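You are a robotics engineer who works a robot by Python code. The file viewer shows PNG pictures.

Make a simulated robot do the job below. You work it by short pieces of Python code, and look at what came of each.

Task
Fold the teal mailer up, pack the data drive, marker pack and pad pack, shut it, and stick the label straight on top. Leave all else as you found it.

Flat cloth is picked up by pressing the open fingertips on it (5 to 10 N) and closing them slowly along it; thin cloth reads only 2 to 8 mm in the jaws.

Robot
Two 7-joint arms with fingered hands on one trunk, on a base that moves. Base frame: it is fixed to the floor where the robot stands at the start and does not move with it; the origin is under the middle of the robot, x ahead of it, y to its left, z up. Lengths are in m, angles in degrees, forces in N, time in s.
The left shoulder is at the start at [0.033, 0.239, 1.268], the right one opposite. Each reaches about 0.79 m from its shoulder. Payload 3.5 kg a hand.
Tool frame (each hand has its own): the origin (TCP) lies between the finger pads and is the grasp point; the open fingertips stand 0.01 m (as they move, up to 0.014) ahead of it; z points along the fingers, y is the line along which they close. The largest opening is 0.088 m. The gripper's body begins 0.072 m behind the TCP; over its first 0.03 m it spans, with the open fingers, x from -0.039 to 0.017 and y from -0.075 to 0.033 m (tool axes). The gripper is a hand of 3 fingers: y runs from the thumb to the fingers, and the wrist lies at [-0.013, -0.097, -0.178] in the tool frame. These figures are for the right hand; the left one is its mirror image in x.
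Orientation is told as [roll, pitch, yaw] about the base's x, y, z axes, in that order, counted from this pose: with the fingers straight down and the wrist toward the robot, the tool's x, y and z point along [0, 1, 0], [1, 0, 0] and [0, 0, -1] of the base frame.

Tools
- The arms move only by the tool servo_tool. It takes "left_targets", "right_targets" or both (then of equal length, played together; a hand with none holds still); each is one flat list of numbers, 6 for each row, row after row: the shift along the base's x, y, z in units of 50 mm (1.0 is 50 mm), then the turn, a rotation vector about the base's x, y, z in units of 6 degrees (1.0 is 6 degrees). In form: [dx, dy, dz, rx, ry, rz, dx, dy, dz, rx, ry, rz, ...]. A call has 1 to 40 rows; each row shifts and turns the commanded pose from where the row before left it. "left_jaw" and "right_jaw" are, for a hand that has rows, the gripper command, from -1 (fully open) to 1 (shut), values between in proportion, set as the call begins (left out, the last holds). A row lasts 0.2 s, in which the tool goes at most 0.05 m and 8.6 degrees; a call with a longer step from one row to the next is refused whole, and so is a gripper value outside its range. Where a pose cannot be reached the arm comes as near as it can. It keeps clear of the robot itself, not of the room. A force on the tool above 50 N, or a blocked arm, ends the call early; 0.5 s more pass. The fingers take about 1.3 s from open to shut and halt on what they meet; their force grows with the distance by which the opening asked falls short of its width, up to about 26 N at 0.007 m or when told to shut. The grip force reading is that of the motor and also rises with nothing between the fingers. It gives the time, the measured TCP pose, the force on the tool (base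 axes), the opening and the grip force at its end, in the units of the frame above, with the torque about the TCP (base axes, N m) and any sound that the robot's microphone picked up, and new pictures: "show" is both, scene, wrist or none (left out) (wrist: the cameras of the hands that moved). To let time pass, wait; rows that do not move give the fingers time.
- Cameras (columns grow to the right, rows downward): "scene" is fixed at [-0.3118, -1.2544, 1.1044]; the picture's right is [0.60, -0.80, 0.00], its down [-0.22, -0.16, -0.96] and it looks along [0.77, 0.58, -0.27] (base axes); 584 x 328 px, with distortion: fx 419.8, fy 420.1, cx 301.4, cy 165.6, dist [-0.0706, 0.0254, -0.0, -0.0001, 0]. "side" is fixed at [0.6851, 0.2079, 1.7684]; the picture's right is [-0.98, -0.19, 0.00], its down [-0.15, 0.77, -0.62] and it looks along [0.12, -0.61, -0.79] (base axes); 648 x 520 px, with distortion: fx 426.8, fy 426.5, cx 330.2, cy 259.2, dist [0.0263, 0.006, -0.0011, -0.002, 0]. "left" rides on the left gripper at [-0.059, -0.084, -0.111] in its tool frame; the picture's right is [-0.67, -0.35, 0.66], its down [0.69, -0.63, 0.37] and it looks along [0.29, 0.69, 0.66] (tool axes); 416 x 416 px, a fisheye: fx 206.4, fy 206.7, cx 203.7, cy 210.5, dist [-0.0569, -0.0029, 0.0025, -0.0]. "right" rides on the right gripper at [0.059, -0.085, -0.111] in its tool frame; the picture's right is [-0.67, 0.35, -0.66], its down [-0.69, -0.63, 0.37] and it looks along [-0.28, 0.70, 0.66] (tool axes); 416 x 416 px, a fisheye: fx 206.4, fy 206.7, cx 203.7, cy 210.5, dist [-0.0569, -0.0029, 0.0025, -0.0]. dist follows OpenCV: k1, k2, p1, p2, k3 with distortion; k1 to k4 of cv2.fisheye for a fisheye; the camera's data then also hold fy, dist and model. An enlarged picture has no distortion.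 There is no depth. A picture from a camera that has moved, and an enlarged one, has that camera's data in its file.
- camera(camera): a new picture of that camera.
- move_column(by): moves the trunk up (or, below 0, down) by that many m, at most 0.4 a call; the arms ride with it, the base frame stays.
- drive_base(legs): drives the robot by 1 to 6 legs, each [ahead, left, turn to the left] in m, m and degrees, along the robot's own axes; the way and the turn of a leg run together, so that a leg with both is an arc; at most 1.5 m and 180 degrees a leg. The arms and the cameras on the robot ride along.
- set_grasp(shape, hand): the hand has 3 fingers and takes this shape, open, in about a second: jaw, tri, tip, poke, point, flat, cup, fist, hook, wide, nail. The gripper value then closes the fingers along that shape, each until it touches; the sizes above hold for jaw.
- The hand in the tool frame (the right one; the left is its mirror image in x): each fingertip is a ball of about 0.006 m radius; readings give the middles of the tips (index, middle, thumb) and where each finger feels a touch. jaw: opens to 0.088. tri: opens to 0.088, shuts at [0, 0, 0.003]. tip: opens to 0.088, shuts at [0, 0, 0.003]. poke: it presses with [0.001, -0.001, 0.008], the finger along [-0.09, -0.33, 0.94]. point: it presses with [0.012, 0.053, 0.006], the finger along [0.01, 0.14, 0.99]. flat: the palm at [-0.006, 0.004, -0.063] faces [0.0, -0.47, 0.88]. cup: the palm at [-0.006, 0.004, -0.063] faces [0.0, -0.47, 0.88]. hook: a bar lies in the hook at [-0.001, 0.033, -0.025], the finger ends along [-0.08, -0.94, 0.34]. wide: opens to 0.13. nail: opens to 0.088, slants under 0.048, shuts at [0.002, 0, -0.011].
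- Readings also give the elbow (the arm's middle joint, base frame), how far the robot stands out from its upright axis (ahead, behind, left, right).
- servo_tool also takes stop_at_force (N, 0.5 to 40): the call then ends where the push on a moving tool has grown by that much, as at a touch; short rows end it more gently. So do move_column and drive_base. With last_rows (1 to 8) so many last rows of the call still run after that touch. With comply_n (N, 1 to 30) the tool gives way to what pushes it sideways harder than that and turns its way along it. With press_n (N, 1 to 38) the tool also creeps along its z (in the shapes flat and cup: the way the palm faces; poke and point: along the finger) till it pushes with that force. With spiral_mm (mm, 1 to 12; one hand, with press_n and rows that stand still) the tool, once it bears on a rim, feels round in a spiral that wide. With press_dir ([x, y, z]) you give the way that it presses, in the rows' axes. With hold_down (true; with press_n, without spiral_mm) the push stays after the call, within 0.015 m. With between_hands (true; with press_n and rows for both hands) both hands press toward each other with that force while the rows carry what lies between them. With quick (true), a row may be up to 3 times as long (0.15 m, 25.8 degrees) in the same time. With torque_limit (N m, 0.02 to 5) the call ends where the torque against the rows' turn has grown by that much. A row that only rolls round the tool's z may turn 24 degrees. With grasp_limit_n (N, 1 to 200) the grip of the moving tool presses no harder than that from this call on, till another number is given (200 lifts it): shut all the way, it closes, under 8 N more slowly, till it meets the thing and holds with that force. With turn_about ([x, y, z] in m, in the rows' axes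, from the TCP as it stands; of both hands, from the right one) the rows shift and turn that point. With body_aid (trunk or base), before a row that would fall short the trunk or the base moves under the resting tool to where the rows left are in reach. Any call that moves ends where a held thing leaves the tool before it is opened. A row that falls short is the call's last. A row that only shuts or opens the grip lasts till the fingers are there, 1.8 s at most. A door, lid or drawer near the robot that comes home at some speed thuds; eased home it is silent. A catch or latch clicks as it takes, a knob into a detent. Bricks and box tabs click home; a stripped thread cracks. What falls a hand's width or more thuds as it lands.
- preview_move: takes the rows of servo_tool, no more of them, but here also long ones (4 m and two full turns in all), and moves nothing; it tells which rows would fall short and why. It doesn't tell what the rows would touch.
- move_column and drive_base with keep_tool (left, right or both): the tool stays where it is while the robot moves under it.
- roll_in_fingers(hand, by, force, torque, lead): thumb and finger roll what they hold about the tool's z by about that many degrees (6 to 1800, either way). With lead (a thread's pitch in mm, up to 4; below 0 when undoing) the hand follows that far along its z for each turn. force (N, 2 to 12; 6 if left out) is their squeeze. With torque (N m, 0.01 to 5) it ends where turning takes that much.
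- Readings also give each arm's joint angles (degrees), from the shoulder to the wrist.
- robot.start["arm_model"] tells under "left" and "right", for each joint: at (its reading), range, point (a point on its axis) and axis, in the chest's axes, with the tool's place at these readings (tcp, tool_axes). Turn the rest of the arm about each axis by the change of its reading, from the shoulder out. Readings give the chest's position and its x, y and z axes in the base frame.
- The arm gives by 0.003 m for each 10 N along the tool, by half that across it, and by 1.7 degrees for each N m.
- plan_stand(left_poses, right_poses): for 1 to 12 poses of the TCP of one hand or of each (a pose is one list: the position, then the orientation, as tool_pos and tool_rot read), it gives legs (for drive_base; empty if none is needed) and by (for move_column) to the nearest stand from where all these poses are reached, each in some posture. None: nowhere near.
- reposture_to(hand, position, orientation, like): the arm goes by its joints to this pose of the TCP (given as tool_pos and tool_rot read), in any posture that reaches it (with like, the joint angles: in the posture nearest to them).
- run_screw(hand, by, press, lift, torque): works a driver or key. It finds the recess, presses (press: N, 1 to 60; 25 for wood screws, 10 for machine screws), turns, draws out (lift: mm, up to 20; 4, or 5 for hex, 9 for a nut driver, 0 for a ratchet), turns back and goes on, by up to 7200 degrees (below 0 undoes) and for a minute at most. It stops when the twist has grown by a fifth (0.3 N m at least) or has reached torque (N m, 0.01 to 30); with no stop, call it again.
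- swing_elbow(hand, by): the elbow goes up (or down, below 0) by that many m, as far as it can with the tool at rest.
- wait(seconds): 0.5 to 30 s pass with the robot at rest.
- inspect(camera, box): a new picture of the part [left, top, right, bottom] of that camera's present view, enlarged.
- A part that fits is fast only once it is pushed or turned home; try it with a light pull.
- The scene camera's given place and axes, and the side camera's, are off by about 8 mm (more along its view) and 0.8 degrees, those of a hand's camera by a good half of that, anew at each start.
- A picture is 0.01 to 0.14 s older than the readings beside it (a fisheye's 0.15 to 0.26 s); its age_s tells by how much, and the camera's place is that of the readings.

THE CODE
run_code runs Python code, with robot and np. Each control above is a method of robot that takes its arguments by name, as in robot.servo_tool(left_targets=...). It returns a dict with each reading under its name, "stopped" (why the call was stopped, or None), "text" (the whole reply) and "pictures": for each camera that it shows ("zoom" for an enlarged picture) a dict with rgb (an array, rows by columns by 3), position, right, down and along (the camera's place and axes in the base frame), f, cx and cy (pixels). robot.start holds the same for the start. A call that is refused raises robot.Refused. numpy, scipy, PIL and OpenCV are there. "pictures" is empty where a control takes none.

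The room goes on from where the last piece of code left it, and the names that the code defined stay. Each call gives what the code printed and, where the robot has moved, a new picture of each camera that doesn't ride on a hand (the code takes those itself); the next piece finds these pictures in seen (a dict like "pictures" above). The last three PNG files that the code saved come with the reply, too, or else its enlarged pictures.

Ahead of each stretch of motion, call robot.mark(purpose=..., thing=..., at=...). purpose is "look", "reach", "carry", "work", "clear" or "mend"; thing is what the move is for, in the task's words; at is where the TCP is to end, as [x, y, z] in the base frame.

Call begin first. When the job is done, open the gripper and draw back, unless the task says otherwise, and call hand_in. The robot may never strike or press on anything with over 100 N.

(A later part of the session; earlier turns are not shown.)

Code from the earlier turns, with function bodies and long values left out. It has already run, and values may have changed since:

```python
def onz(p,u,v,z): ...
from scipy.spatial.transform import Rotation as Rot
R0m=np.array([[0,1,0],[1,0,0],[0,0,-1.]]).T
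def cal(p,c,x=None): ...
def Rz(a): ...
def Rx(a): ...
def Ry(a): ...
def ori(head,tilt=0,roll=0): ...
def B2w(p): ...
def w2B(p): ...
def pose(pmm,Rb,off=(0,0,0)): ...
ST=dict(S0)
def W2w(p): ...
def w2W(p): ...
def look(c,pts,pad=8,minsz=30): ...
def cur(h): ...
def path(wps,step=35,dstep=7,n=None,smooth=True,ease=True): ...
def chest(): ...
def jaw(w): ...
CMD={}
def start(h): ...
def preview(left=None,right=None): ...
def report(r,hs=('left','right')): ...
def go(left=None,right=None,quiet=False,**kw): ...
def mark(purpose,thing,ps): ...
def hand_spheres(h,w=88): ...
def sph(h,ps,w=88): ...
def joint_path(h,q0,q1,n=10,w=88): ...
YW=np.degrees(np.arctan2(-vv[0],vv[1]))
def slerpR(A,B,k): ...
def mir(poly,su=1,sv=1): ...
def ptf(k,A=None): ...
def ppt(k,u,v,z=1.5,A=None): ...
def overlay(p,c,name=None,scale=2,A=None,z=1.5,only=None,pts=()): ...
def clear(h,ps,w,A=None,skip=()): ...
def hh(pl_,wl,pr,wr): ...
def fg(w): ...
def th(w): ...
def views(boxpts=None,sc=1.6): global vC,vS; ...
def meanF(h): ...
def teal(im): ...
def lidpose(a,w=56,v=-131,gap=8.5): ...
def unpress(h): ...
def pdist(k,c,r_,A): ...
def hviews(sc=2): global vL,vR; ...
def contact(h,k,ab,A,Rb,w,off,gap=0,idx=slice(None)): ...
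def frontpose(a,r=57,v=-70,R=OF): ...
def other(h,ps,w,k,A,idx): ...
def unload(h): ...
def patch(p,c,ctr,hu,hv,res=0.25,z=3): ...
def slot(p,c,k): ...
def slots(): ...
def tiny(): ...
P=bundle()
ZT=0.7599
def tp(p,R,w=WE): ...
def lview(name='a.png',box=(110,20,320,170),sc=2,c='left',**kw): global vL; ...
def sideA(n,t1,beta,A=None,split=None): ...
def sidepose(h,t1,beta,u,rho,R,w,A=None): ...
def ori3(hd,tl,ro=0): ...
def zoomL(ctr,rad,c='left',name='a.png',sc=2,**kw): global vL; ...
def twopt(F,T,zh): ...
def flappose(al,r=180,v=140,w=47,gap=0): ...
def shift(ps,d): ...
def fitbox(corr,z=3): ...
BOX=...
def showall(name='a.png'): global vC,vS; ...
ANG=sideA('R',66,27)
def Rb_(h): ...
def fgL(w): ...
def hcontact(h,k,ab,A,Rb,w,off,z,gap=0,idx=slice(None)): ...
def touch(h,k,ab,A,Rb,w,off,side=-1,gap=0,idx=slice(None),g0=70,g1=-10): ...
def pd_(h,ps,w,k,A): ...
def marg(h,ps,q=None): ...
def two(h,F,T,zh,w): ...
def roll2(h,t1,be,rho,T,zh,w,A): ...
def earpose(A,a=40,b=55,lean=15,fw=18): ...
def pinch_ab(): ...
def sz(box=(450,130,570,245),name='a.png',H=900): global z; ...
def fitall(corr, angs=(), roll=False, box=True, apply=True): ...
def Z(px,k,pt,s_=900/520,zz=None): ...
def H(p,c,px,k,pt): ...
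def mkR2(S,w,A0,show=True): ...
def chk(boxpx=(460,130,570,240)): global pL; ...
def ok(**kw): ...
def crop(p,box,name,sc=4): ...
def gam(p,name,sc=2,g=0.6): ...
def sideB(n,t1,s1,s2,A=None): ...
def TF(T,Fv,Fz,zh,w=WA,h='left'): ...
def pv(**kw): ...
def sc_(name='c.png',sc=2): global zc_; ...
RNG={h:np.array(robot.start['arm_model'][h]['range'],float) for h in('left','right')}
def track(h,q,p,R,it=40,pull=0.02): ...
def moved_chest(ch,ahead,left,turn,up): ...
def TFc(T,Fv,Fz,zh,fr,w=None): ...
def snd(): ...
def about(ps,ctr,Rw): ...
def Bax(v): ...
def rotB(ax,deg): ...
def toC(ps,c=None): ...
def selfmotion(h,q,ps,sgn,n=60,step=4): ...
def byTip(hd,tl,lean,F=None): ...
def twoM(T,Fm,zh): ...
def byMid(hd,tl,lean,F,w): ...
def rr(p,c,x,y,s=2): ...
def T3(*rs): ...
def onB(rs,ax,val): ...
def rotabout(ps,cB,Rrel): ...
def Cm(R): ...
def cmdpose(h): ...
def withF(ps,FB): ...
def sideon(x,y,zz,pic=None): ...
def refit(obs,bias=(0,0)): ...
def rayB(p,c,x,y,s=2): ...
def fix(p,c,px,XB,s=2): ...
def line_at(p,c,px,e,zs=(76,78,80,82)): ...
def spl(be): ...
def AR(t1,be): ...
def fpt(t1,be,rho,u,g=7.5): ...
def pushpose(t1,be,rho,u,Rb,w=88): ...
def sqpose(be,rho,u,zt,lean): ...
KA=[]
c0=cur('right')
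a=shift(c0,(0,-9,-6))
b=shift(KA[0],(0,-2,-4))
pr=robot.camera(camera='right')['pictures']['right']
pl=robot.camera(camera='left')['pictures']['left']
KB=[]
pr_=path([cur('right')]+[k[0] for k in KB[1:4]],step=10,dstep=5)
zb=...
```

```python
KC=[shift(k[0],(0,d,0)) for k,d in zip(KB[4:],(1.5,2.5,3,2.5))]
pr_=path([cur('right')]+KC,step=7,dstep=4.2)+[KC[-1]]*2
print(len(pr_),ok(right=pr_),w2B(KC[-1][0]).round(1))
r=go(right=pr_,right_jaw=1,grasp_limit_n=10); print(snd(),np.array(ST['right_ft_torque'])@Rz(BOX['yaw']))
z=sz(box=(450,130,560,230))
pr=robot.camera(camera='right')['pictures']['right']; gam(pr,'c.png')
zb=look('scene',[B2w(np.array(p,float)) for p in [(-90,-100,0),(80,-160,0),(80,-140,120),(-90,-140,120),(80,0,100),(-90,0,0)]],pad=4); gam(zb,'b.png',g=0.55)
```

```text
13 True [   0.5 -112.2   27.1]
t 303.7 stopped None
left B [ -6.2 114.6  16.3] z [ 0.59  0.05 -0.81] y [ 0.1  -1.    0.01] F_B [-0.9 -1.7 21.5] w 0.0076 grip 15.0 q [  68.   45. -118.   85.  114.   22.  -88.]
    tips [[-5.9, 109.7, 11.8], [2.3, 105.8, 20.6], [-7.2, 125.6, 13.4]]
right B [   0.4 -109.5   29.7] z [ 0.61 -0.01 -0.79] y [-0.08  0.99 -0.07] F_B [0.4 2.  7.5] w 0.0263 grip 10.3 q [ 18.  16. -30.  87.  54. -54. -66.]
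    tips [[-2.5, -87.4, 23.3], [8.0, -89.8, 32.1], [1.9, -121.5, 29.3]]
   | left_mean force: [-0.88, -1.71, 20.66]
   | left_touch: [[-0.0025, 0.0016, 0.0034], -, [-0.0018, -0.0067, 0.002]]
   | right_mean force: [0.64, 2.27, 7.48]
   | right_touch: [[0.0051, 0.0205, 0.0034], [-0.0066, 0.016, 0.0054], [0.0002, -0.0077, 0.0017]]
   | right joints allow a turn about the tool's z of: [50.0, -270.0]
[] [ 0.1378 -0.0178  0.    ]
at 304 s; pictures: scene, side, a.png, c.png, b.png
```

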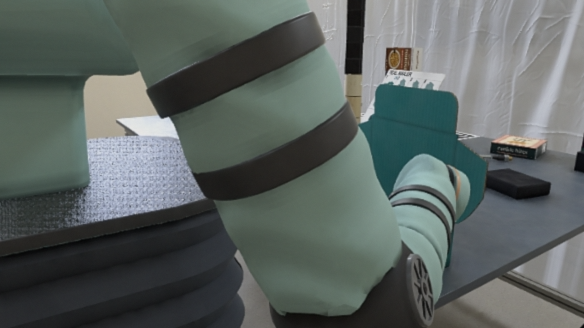

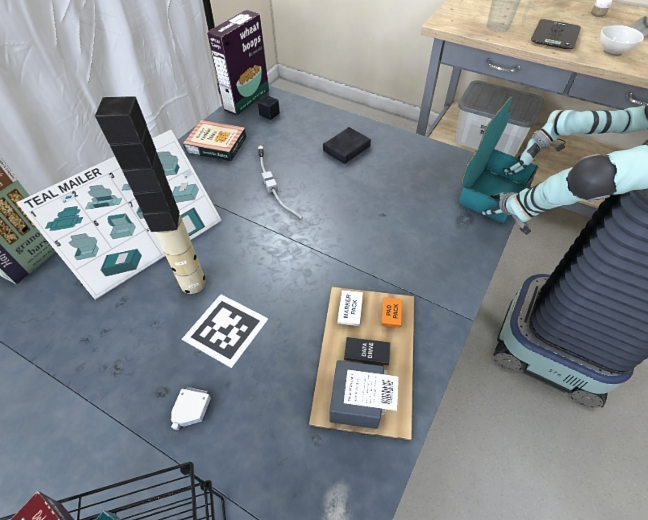

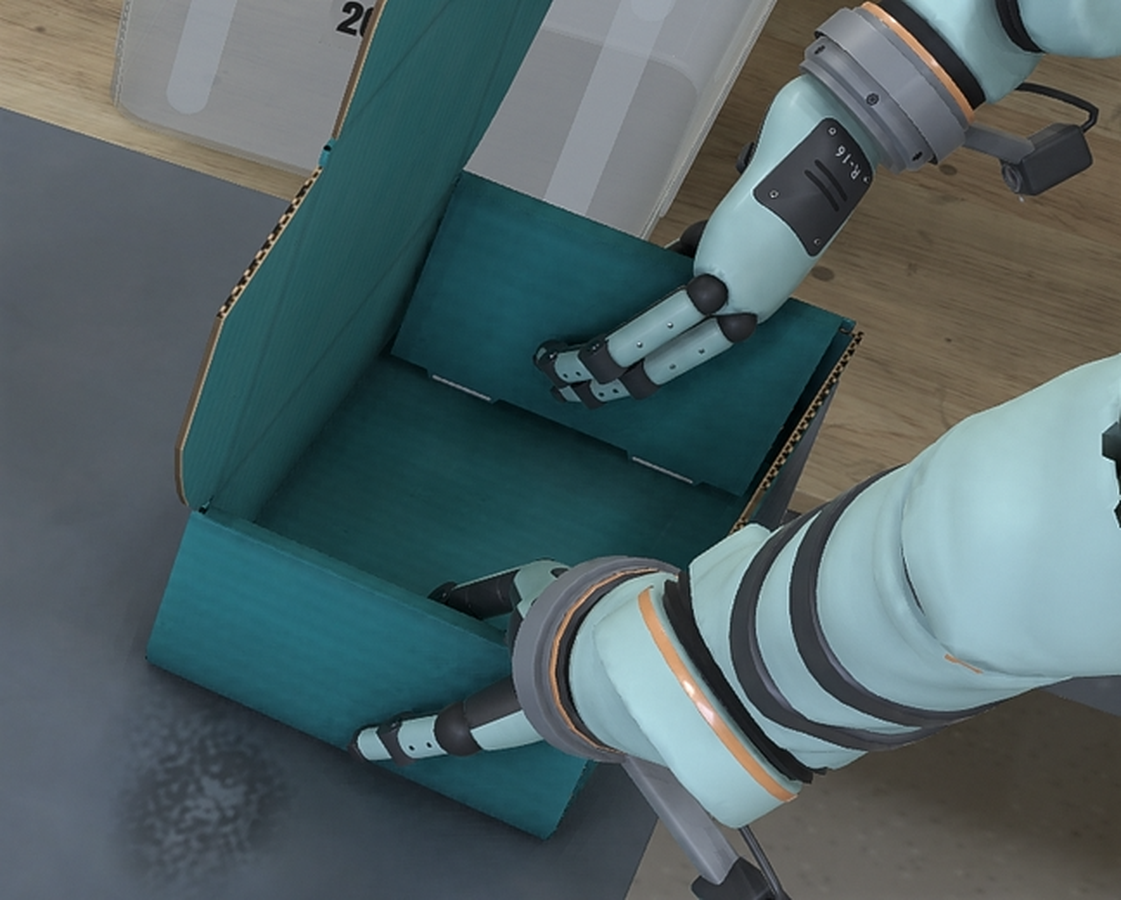

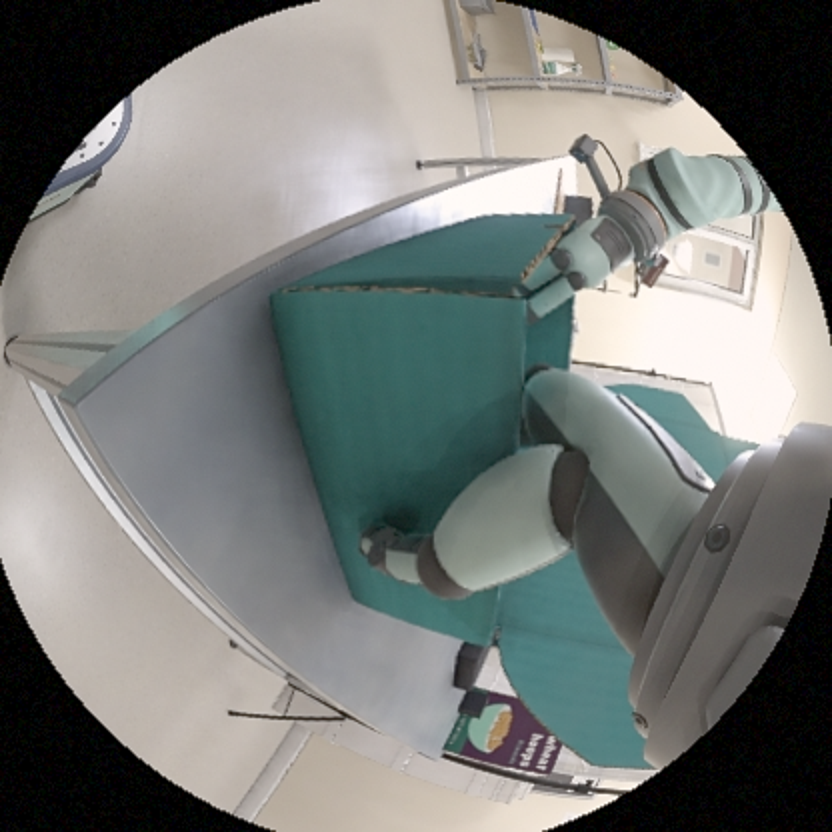

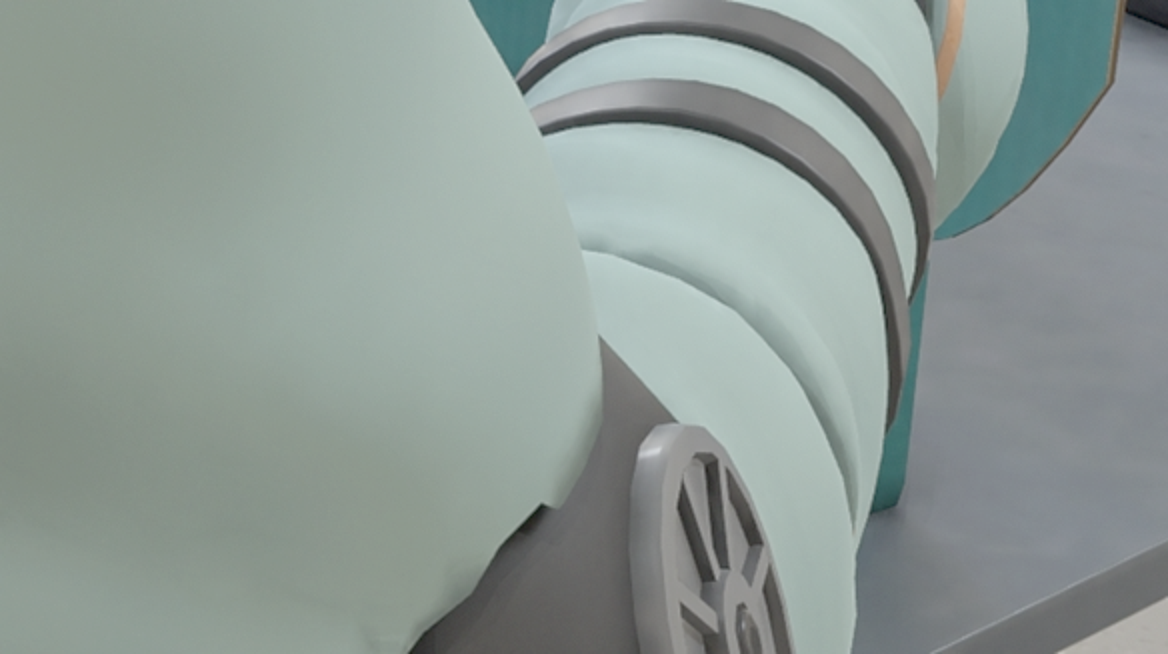

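```python
za=look('right',[B2w(np.array(p,float)) for p in [(-85,-115,60),(-50,-115,60),(-85,-110,90),(-50,-110,90)]],pad=6); gam(za,'a.png',sc=2,g=0.55)
zs_=look('side',[B2w(np.array(p,float)) for p in [(-85,-110,0),(80,-110,0),(80,-115,85),(-85,-115,85)]],pad=3); gam(zs_,'b.png',sc=2,g=0.5)
zl_=look('left',[B2w(np.array(p,float)) for p in [(-85,-115,60),(-85,-80,60),(80,-110,100),(-85,-110,100)]],pad=6); gam(zl_,'c.png',sc=2,g=0.5)
```

```text
at 304 s; pictures: a.png, b.png, c.png
```

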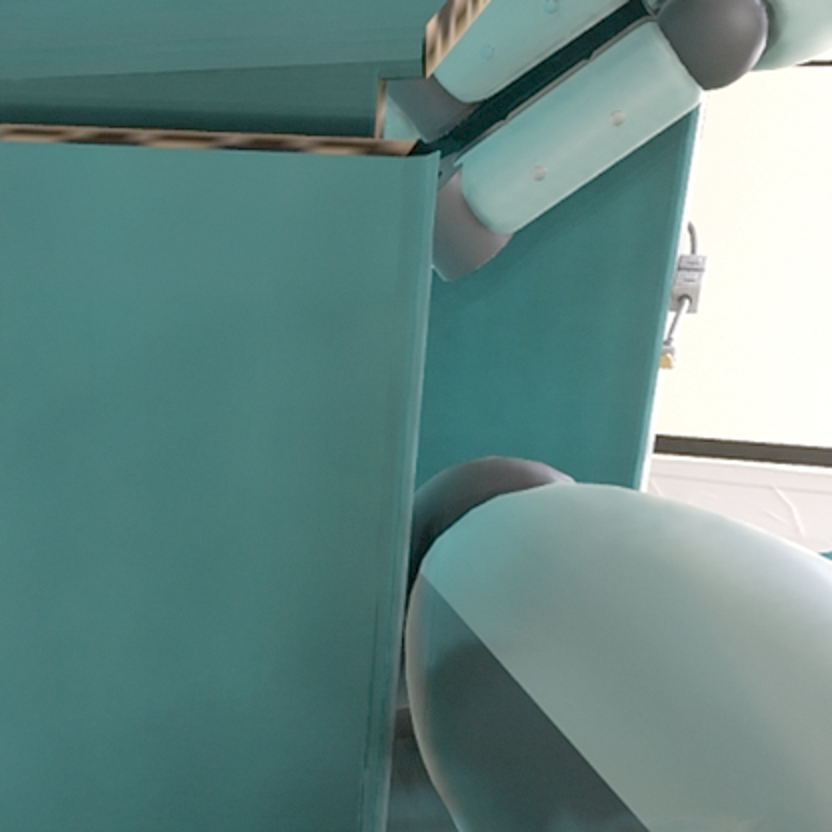

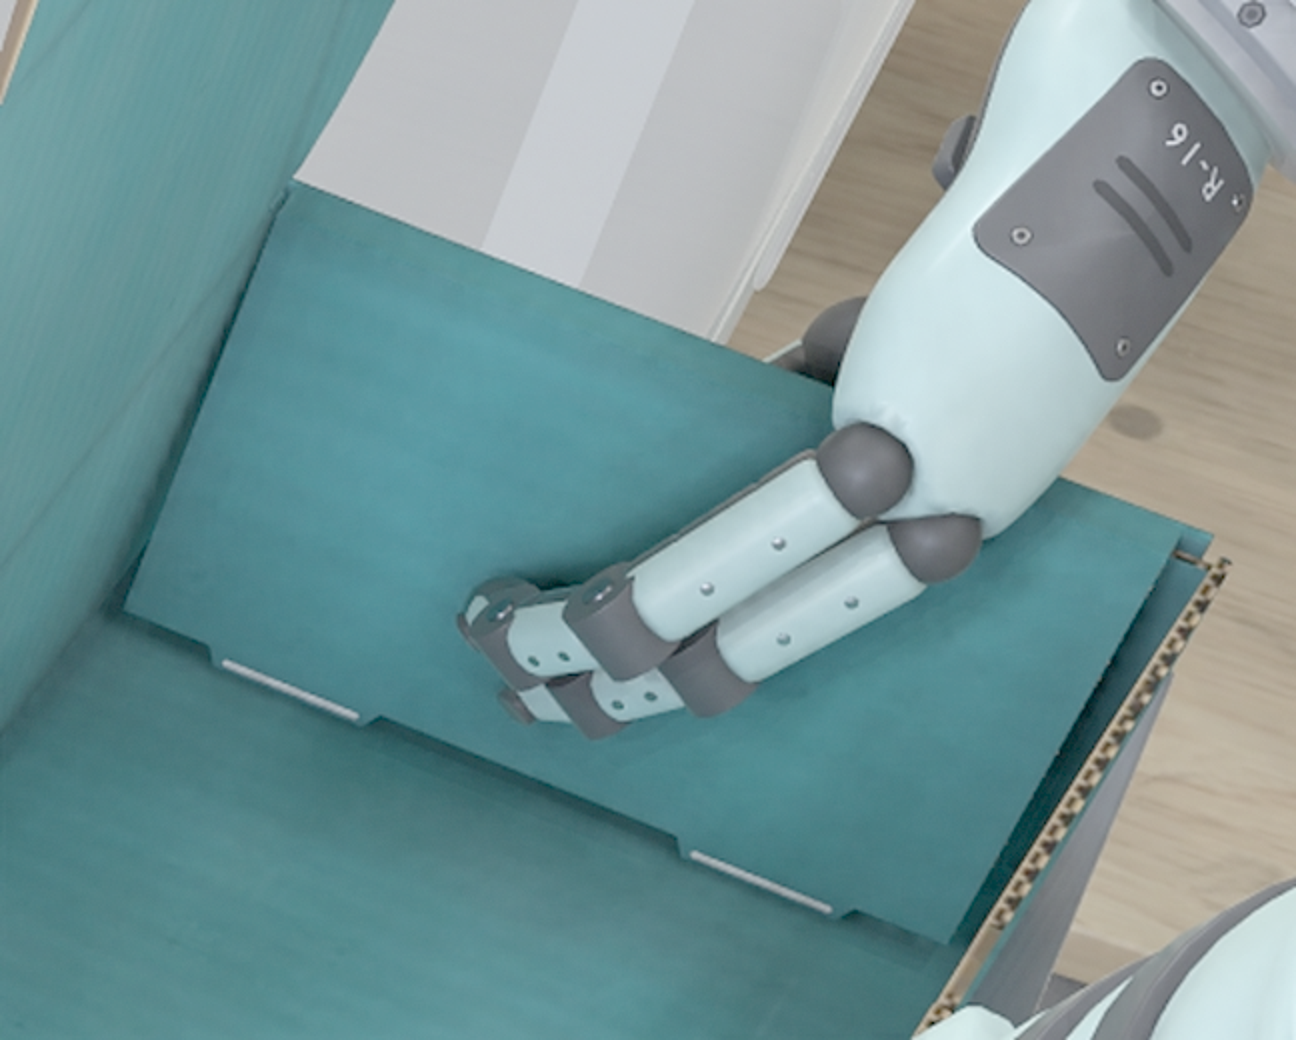

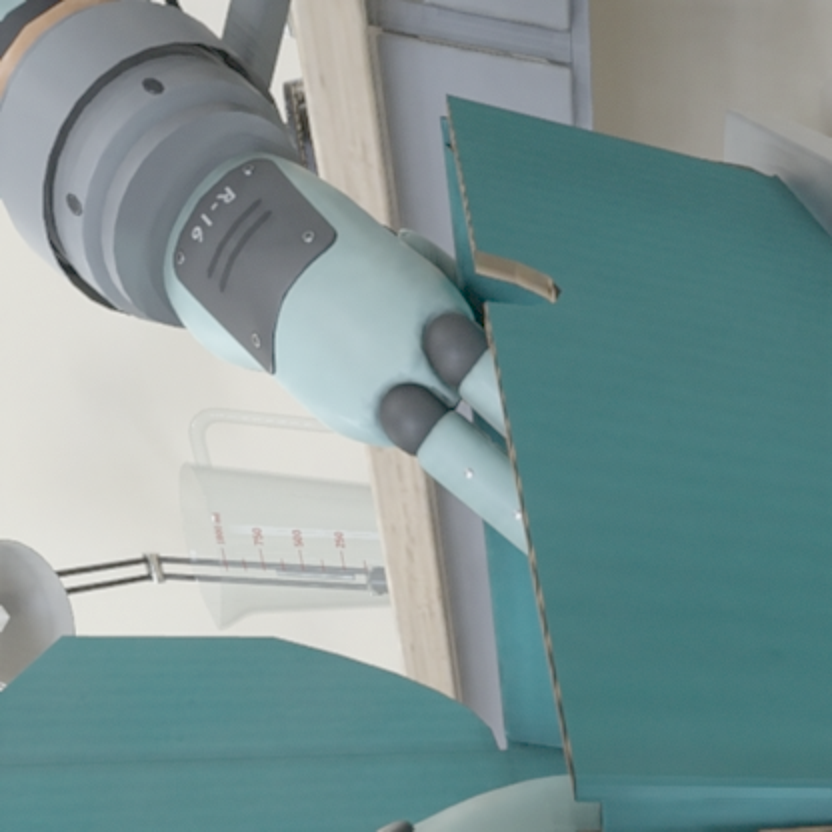

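```python
c0=cur('right'); CMD['right']=cmdpose('right')
Rq=Rx(2)@Rb_('right')
E=pose((0.5,-112.5,30),Rq)
pr_=path([start('right'),E],n=3)+[E]*4
print(ok(right=pr_))
mark('work','press the right inner wall out until its tabs click',E)
r=go(right=pr_,right_jaw=1,grasp_limit_n=200); print(snd())
zs_=look('side',[B2w(np.array(p,float)) for p in [(-85,-110,0),(80,-110,0),(80,-115,85),(-85,-115,85)]],pad=3); gam(zs_,'b.png',sc=2,g=0.5)
```

```text
True
t 305.6 stopped None
left B [ -6.1 114.6  16.3] z [ 0.59  0.05 -0.81] y [ 0.1  -1.    0.01] F_B [-1.1 -0.  20. ] w 0.0076 grip 15.0 q [  67.   45. -118.   85.  113.   22.  -88.]
    tips [[-5.8, 109.8, 11.8], [2.4, 105.8, 20.6], [-7.1, 125.6, 13.4]]
right B [   1.2 -115.5   29.1] z [ 0.6   0.01 -0.8 ] y [-0.07  1.   -0.04] F_B [ 0.3 -3.1  2.6] w 0.0135 grip 25.7 q [ 17.  17. -30.  87.  56. -53. -67.]
    tips [[-1.8, -104.3, 25.1], [7.6, -104.9, 32.7], [2.1, -121.6, 28.5]]
   | left_mean force: [-1.09, 0.35, 20.52]
   | left_touch: [[-0.003, 0.0019, 0.0044], -, [-0.0018, -0.0077, 0.0015]]
   | right_mean force: [-0.2, -0.32, 3.11]
   | right_touch: [[0.0039, 0.0075, 0.0013], [-0.0076, 0.0059, 0.0006], [0.0004, -0.002, 0.0014]]
   | right joints allow a turn about the tool's z of: [50.0, -270.0]
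[]
at 306 s; pictures: scene, side, b.png
```

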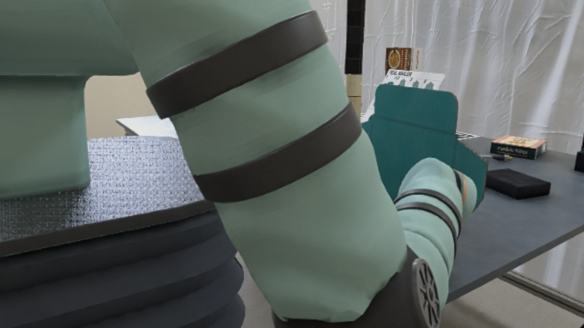

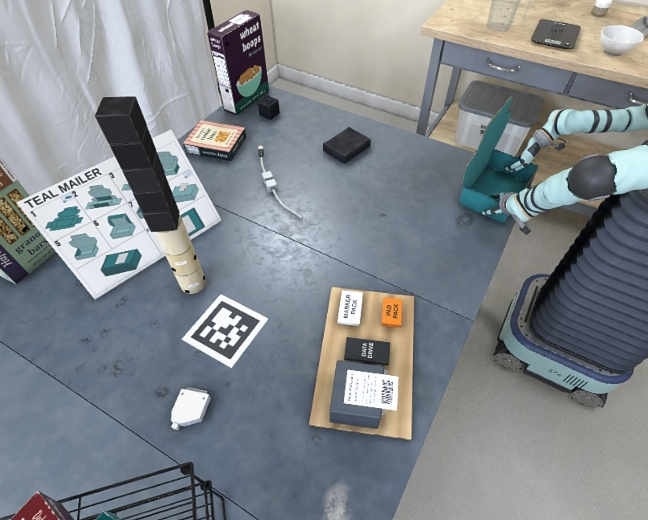

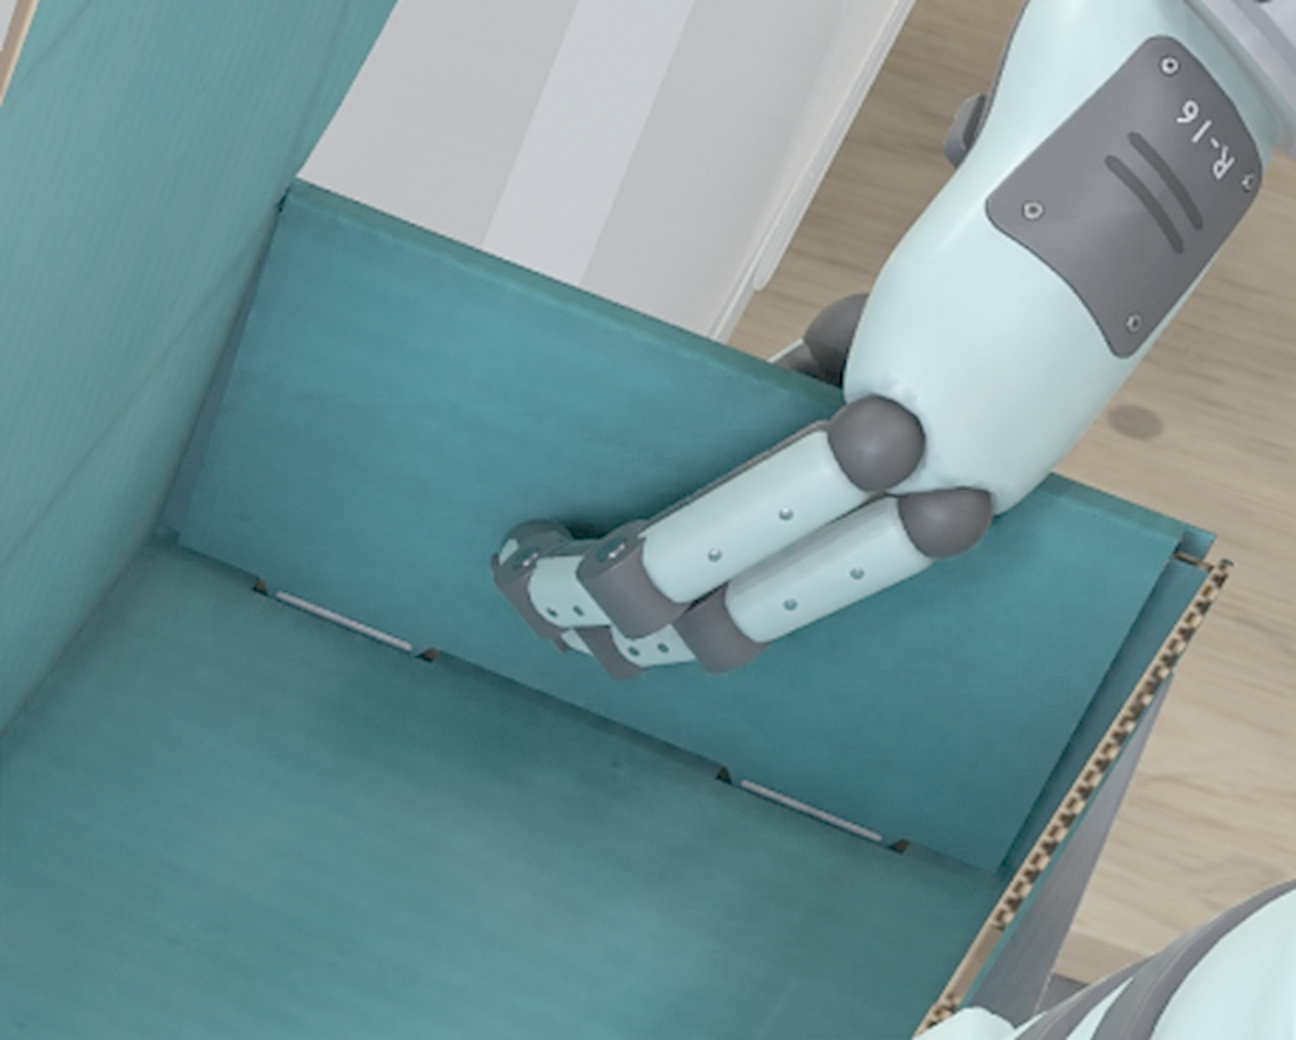

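```python
c0=cur('right'); E=shift(c0,(0,1.5,-2))
mark('work','press the right wall top down until its tabs click',shift(E,(0,0,-8)))
r=go(right=[E]*9,press_n=38,press_dir=[0,0,-1],grasp_limit_n=14); print(snd(),np.array(ST['right_ft_torque'])@Rz(BOX['yaw']))
zs_=look('side',[B2w(np.array(p,float)) for p in [(-85,-110,0),(80,-110,0),(80,-115,85),(-85,-115,85)]],pad=3); gam(zs_,'b.png',sc=2,g=0.5)
```

```text
t 307.5 stopped None
left B [ -6.6 115.5  16.3] z [ 0.59  0.05 -0.81] y [ 0.1  -1.    0.01] F_B [ 1.8  2.3 18.4] w 0.0076 grip 14.9 q [  67.   44. -117.   85.  113.   21.  -88.]
    tips [[-6.3, 110.7, 11.8], [2.0, 106.7, 20.6], [-7.6, 126.5, 13.4]]
right B [   0.  -111.7   21.6] z [ 0.58  0.01 -0.82] y [-0.07  1.   -0.03] F_B [-1.1 -5.4 37.6] w 0.0132 grip 14.7 q [ 18.  17. -30.  84.  57. -52. -67.]
    tips [[-4.7, -102.2, 16.7], [7.2, -102.2, 25.3], [4.0, -120.5, 22.4]]
   | left_mean force: [2.0, 1.35, 18.81]
   | left_touch: [[-0.0028, 0.002, 0.0034], -, [-0.0012, -0.0071, 0.0023]]
   | right_mean force: [-0.96, -6.07, 32.14]
   | right_touch: [[0.0057, 0.0044, 0.0008], [-0.0095, 0.0037, 0.0009], [-0.0032, -0.0053, 0.0005]]
   | right joints allow a turn about the tool's z of: [60.0, -270.0]
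   | heard: click, click
['heard: click, click'] [-0.225   1.3813 -0.36  ]
at 308 s; pictures: scene, side, b.png
```

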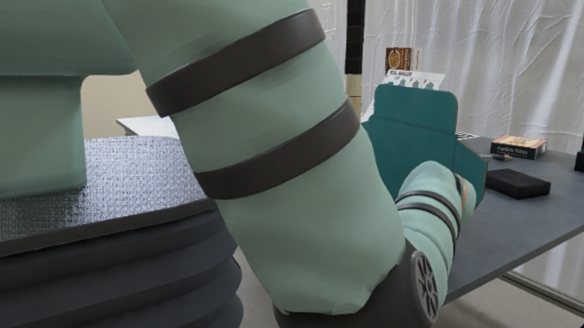

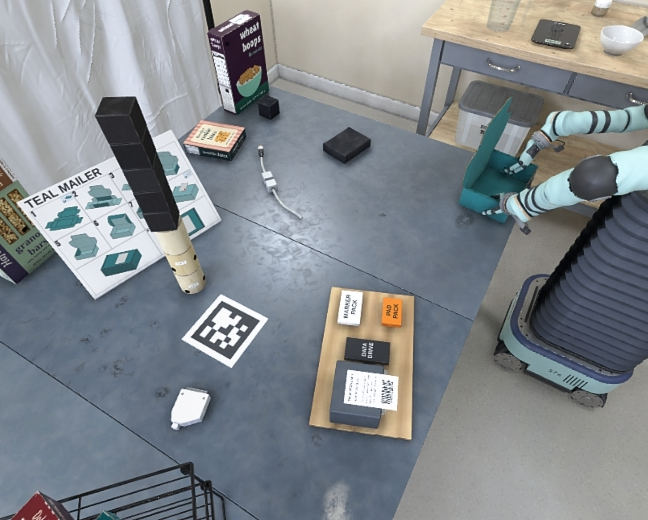

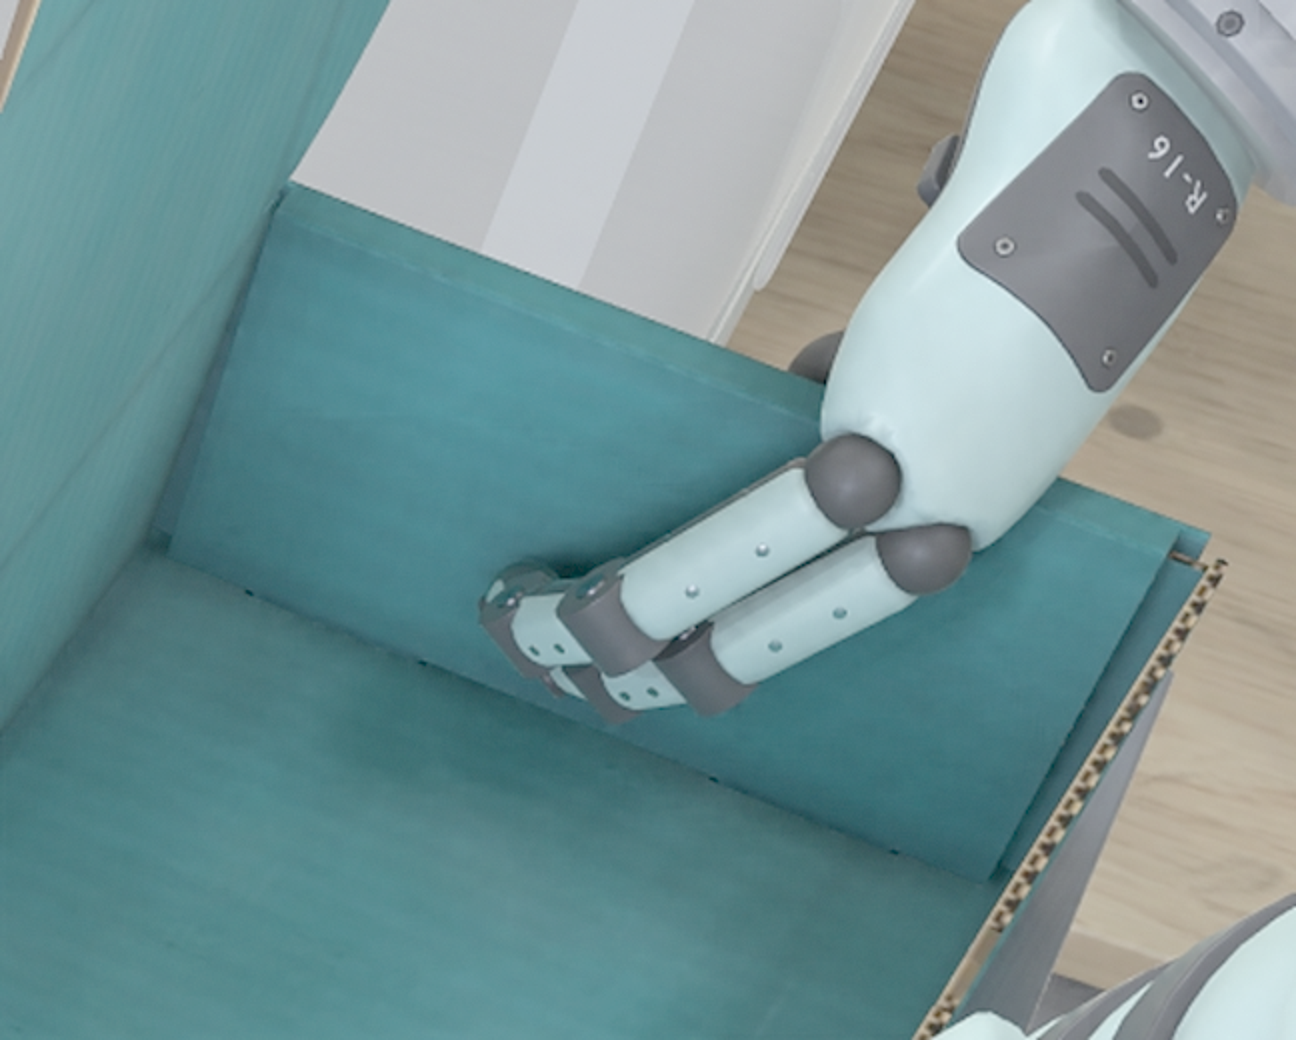

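```python
ANG.update(outR=90,spR=90,inR=90,fearR=90,bearR=90,front=88,back=90)
zi=robot.inspect(camera='side',box=[325,280,420,375])['pictures']['zoom']; gam(zi,'a.png',sc=2,g=0.7)
zj=robot.inspect(camera='side',box=[315,325,425,440])['pictures']['zoom']; gam(zj,'b.png',sc=2,g=0.7)
print(zi['rgb'].shape,zj['rgb'].shape)
print({k:np.round(v,4).tolist() for k,v in P.items()} if isinstance(P,dict) else type(P))
ps_=cal(seen['side'],'side')
for nm,px,zz in [('base front-left',(492,352),0.12),('base front-right',(530,277),0.15)]: print(nm,w2W(onz(ps_,*px,zz)).round(0))
```

```text
(520, 648, 3) (520, 648, 3)
{'LinB': [0.537, -0.6751, 0.7626], 'LinF': [0.4029, -0.6297, 0.7628], 'RinB': [0.3627, -1.1779, 0.7628], 'RinF': [0.2292, -1.1313, 0.7627], 'bFL': [0.7862, -0.076, 0.7683], 'bFR': [0.8039, -0.457, 0.7689], 'bNL': [0.556, -0.088, 0.7689], 'bNR': [0.5757, -0.4672, 0.7691], 'baseBL': [0.4967, -0.8182, 0.7628], 'baseBR': [0.4183, -1.0391, 0.763], 'baseFL': [0.348, -0.7665, 0.7628], 'baseFR': [0.2704, -0.9877, 0.7629], 'lFL': [0.7147, -0.1118, 0.8454], 'lFR': [0.7185, -0.1882, 0.8455], 'lNL': [0.6, -0.1171, 0.845], 'lNR': [0.6037, -0.1936, 0.8447], 'lidBL': [0.5607, -0.8491, 0.7627], 'lidBR': [0.4886, -1.0556, 0.763], 'tFL': [1.1601, -0.2297, 0.7602], 'tFR': [1.1063, -0.3817, 0.7601], 'tNL': [1.0082, -0.1786, 0.7601], 'tNR': [0.9554, -0.3295, 0.7601], 'tableC': [0.1822, -1.0816, 0.7597]}
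base front-left [-276.  126. -640.]
base front-right [-314. -315. -610.]
at 308 s; pictures: a.png, b.png
```

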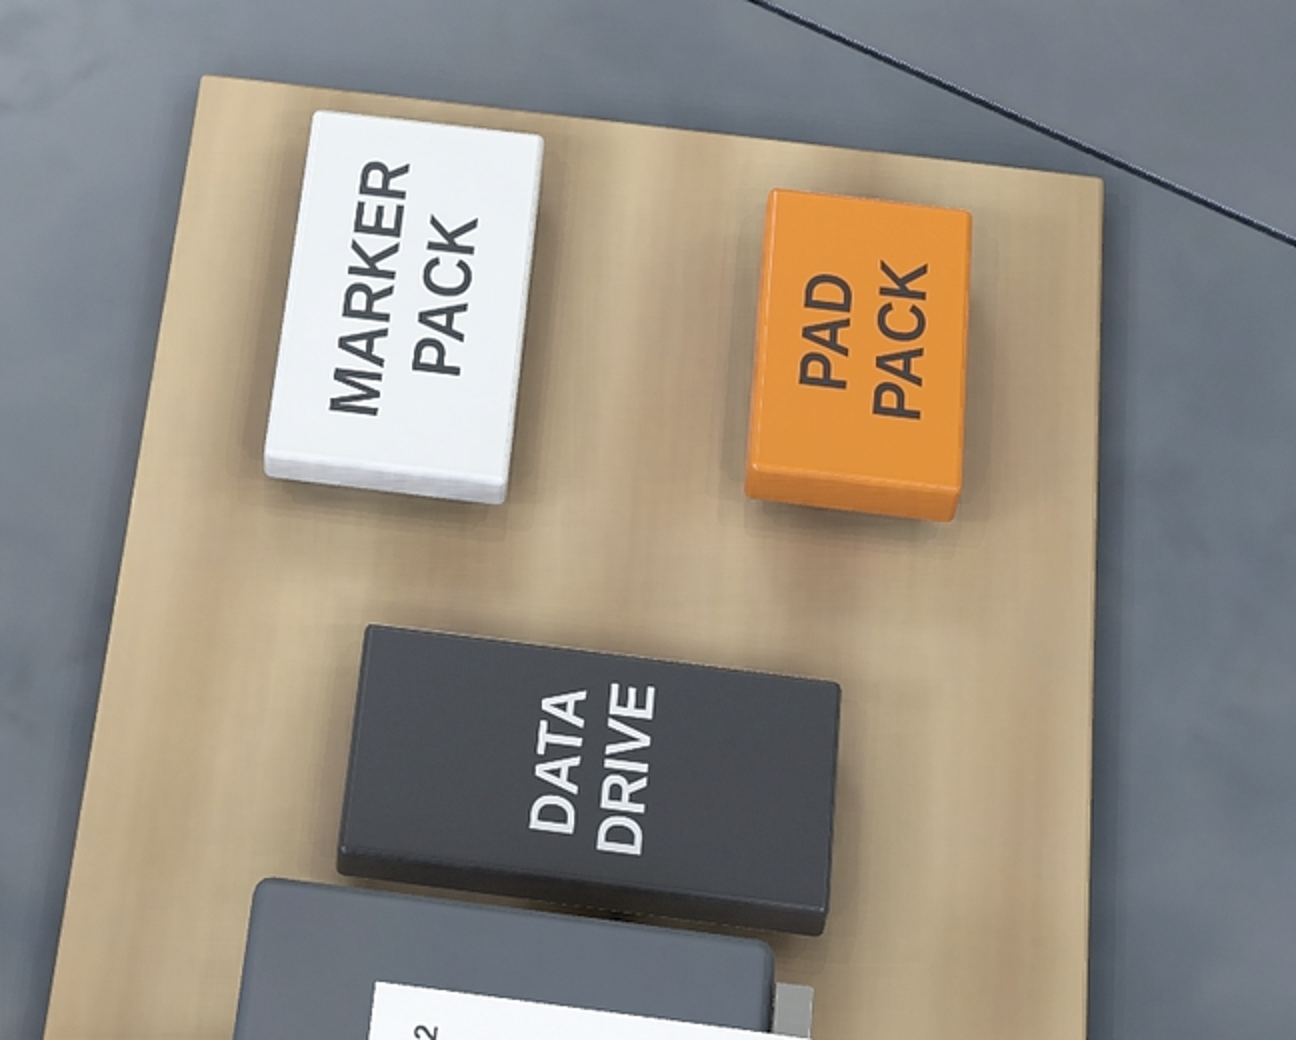

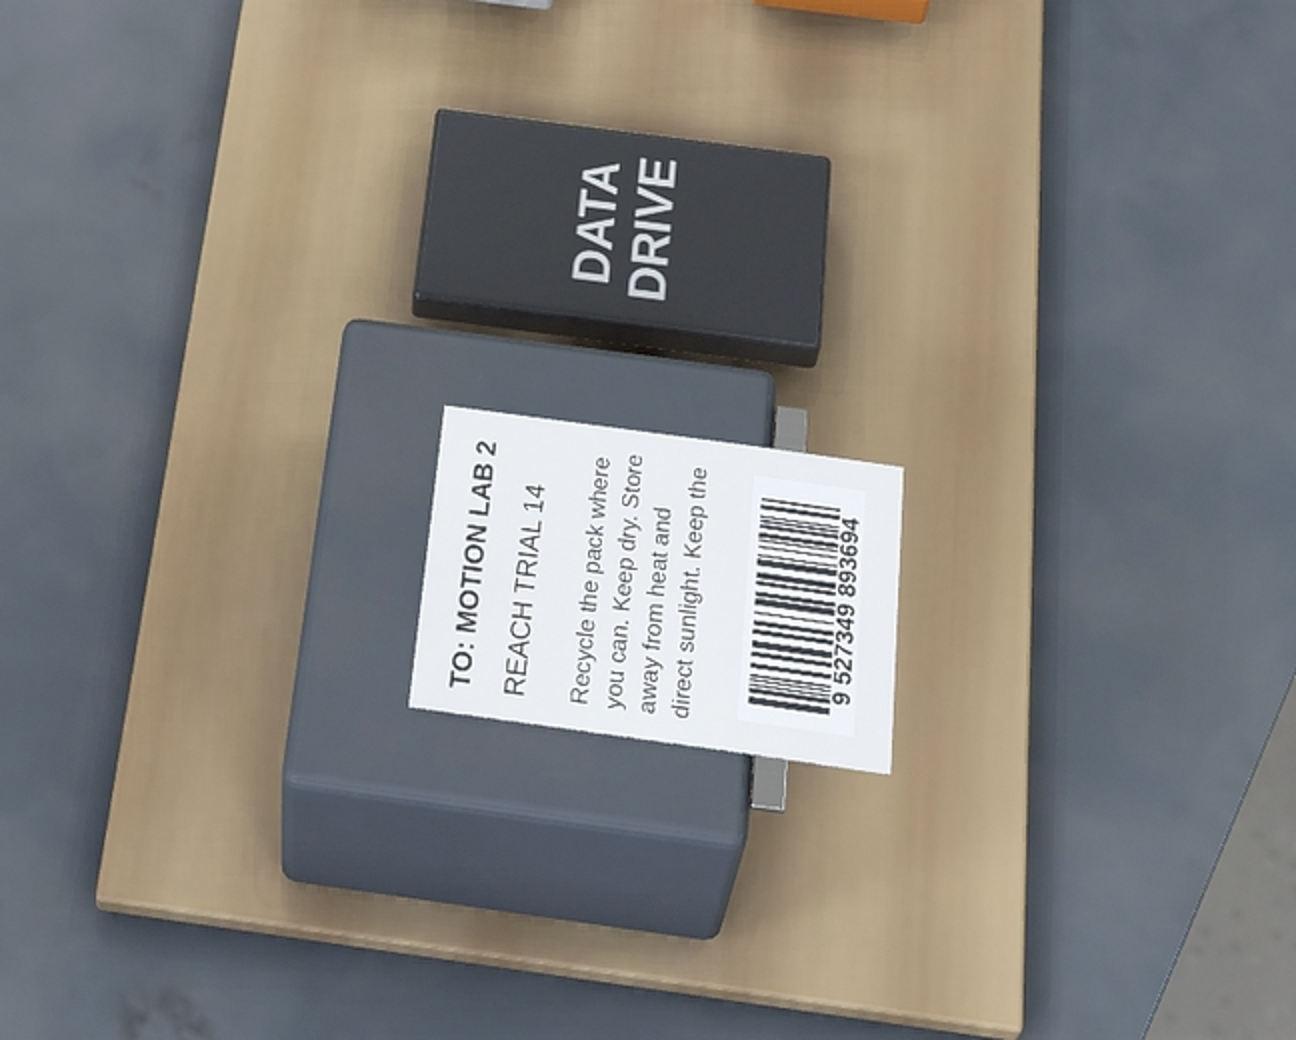

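```python
def sp_(p,px,zz,c='side',s=2): 
    o,d=rr(p,c,*px,s); return o+d*(zz-o[2])/d[2]
IT={'marker':([(313,111),(544,134),(507,484),(264,459)],0.792),'pad':([(771,188),(972,210),(957,489),(748,466)],0.796),'drive':([(366,624),(842,682),(828,910),(339,851)],0.791)}
for k,(px,zz) in IT.items():
    C=np.array([sp_(zi,p,zz) for p in px]); e1=(C[1]-C[0]+C[2]-C[3])/2; e2=(C[3]-C[0]+C[2]-C[1])/2
    print(k,C.mean(0).round(4),w2W(C.mean(0)).round(0),'sx',round(np.linalg.norm(e1)*1000,1),'sy',round(np.linalg.norm(e2)*1000,1),'yaw',np.degrees(np.arctan2(-e1[1],-e1[0])).round(1),(np.degrees(np.arctan2(e2[1],e2[0]))-90).round(1))
C=np.array([sp_(zj,p,0.8445) for p in [(346,319),(776,371),(748,828),(285,776)]]); print('dispenser top',C.round(4))
C=np.array([sp_(zj,p,0.845) for p in [(444,406),(904,466),(890,774),(409,707)]]); print('label',C.round(4))
C=np.array([sp_(zj,p,0.8445) for p in [(777,406),(807,409),(786,808),(752,806)]]); print('bar',C.round(4))
print('disp bottom',[sp_(zj,p,0.7689).round(4) for p in [(283,878),(718,940)]])
print(ST['robot x, y, heading'],w2W(np.array([*ST['robot x, y, heading'][:2],ZT])),w2W(BOX['o']),BOX['yaw']-YW)
am=robot.start['arm_model']['left']; print({k:(v if k in('tcp','tool_axes') else None) for k,v in am.items()} if isinstance(am,dict) else am)
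print(RNG['left'],RNG['right'])
```

```text
marker [ 0.741  -0.3884  0.792 ] [171. 604.  32.] sx 58.0 sy 100.3 yaw 3.9 2.9
pad [ 0.631  -0.3943  0.796 ] [ 69. 563.  36.] sx 49.4 sy 78.9 yaw 3.3 2.1
drive [ 0.6801 -0.2726  0.791 ] [ 75. 694.  31.] sx 110.1 sy 56.9 yaw 3.1 2.8
dispenser top [[ 0.7471 -0.2071  0.8445]
 [ 0.6377 -0.2133  0.8445]
 [ 0.632  -0.0984  0.8445]
 [ 0.7411 -0.0903  0.8445]]
label [[ 0.7188 -0.1884  0.845 ]
 [ 0.6037 -0.1939  0.845 ]
 [ 0.6003 -0.117   0.845 ]
 [ 0.7149 -0.1117  0.845 ]]
bar [[ 0.6364 -0.2041  0.8445]
 [ 0.6289 -0.2046  0.8445]
 [ 0.6237 -0.1047  0.8445]
 [ 0.6316 -0.1037  0.8445]]
disp bottom [array([ 0.7414, -0.0899,  0.7689]), array([ 0.6318, -0.0951,  0.7689])]
[-0.1301, -0.8161, -19.8] [-512.1023  -85.6354    0.0198] [-34.3469 -55.9406   0.0198] -3.7445185277096087
{'at': None, 'range': None, 'point': None, 'axis': None, 'slides': None, 'tcp': [0.308, -0.0215, -0.2967], 'tool_axes': [[-0.0005, 1.0, -0.0019], [0.9993, 0.0006, 0.0373], [0.0373, -0.0019, -0.9993]]}
[[ -66.  170.]
 [ -23.  147.]
 [-147.  147.]
 [   2.  144.]
 [-164.  164.]
 [-164.  164.]
 [-172.  172.]] [[ -66.  170.]
 [ -23.  147.]
 [-147.  147.]
 [   2.  144.]
 [-164.  164.]
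 [-164.  164.]
 [-172.  172.]]
at 308 s; pictures: none, as the robot has not moved
```

```python
print([n for n in ('R2rpy','rpy2R','fk','ik','selfmotion') if n in globals()])
def R2rpy_(R): return [float(x) for x in Rot.from_matrix(R@R0m.T).as_euler('xyz',degrees=True)]
print(R2rpy_(cur('left')[1]),ST['left_tool_rot'])
def wpose(p,Rw): return (np.array(p,float),Rw)
def PL6(ps): return [float(x) for x in ps[0]]+R2rpy_(ps[1])
def withbox(u,v,yaw,f):
    B0=dict(BOX); o=W2w(np.array([u,v,0.])); o[2]=ZT; BOX.update(o=o,yaw=YW+yaw)
    try: return f()
    finally: BOX.update(B0)
def flatR(fdir,ndir):
    """tool axes for a flat hand: fingers along fdir, palm facing ndir (box axes)"""
    f=np.array(fdir,float); f/=np.linalg.norm(f); n=np.array(ndir,float); n-=f*(n@f); n/=np.linalg.norm(n)
    ft=np.array([0,0.882,0.471]); nt=np.array([0,-0.471,0.882])
    return np.c_[np.cross(f,n),f,n]@np.c_[np.cross(ft,nt),ft,nt].T
PALM=(-6,4,-63)
picks=[wpose((0.6801,-0.2726,0.784),Rz(3)@Ry(-8)@ori(-90)),wpose((0.741,-0.3884,0.785),ori(3)),wpose((0.631,-0.3943,0.787),Rz(3)@Ry(-12)@ori(-90))]
lab=wpose((0.610,-0.155,0.845),ori(2.5,76))
def boxposes():
    pl=[pose((0,52,11),Ry(-8)@ori(-90)),pose((-18,-36,12),ori(0)),pose((40,-40,14),Ry(-12)@ori(-90))]
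    lp=pose((-50,0,103),ori(0,76))
    cl=[pose((20,190,180),flatR((1,-0.3,-0.3),(0,-1,0)),(6,4,-63)),pose((-90,130,120),flatR((1,-0.2,-0.3),(0,-1,0)),(6,4,-63))]
    cr=[pose((20,-190,180),flatR((1,0.3,-0.3),(0,1,0)),PALM),pose((-90,-130,120),flatR((1,0.2,-0.3),(0,1,0)),PALM),pose((20,-40,295),flatR((1,0.2,0),(0,0,-1)),PALM)]
    return pl,lp,cl,cr
pl,lp,cl,cr=withbox(15,270,0,boxposes)
for nm,L,R in [('pack',picks+pl,None),('pack+close',picks+pl+cl,cr),('all',picks+pl+cl+[lab,lp],cr),('label',[lab,lp],None)]:
    kw=dict(left_poses=[PL6(p) for p in L])
    if R: kw['right_poses']=[PL6(p) for p in R]
    r_=robot.plan_stand(**kw); print(nm,r_['text'][:300])
```

```text
['R2rpy', 'rpy2R', 'fk', 'ik', 'selfmotion']
[36.300000000000004, -0.29999999999999405, -107.19999999999995] [36.3, -0.3, -107.2]
pack legs: [[0.15, 0.3, 0.0]]
by: -0.2
pack+close legs: [[0.15, 0.375, 0.0]]
by: -0.1
all legs: [[0.15, 0.375, 0.0]]
by: -0.1
label legs: [[0.0, 0.225, 0.0]]
by: -0.2
at 308 s; pictures: scene, side
```

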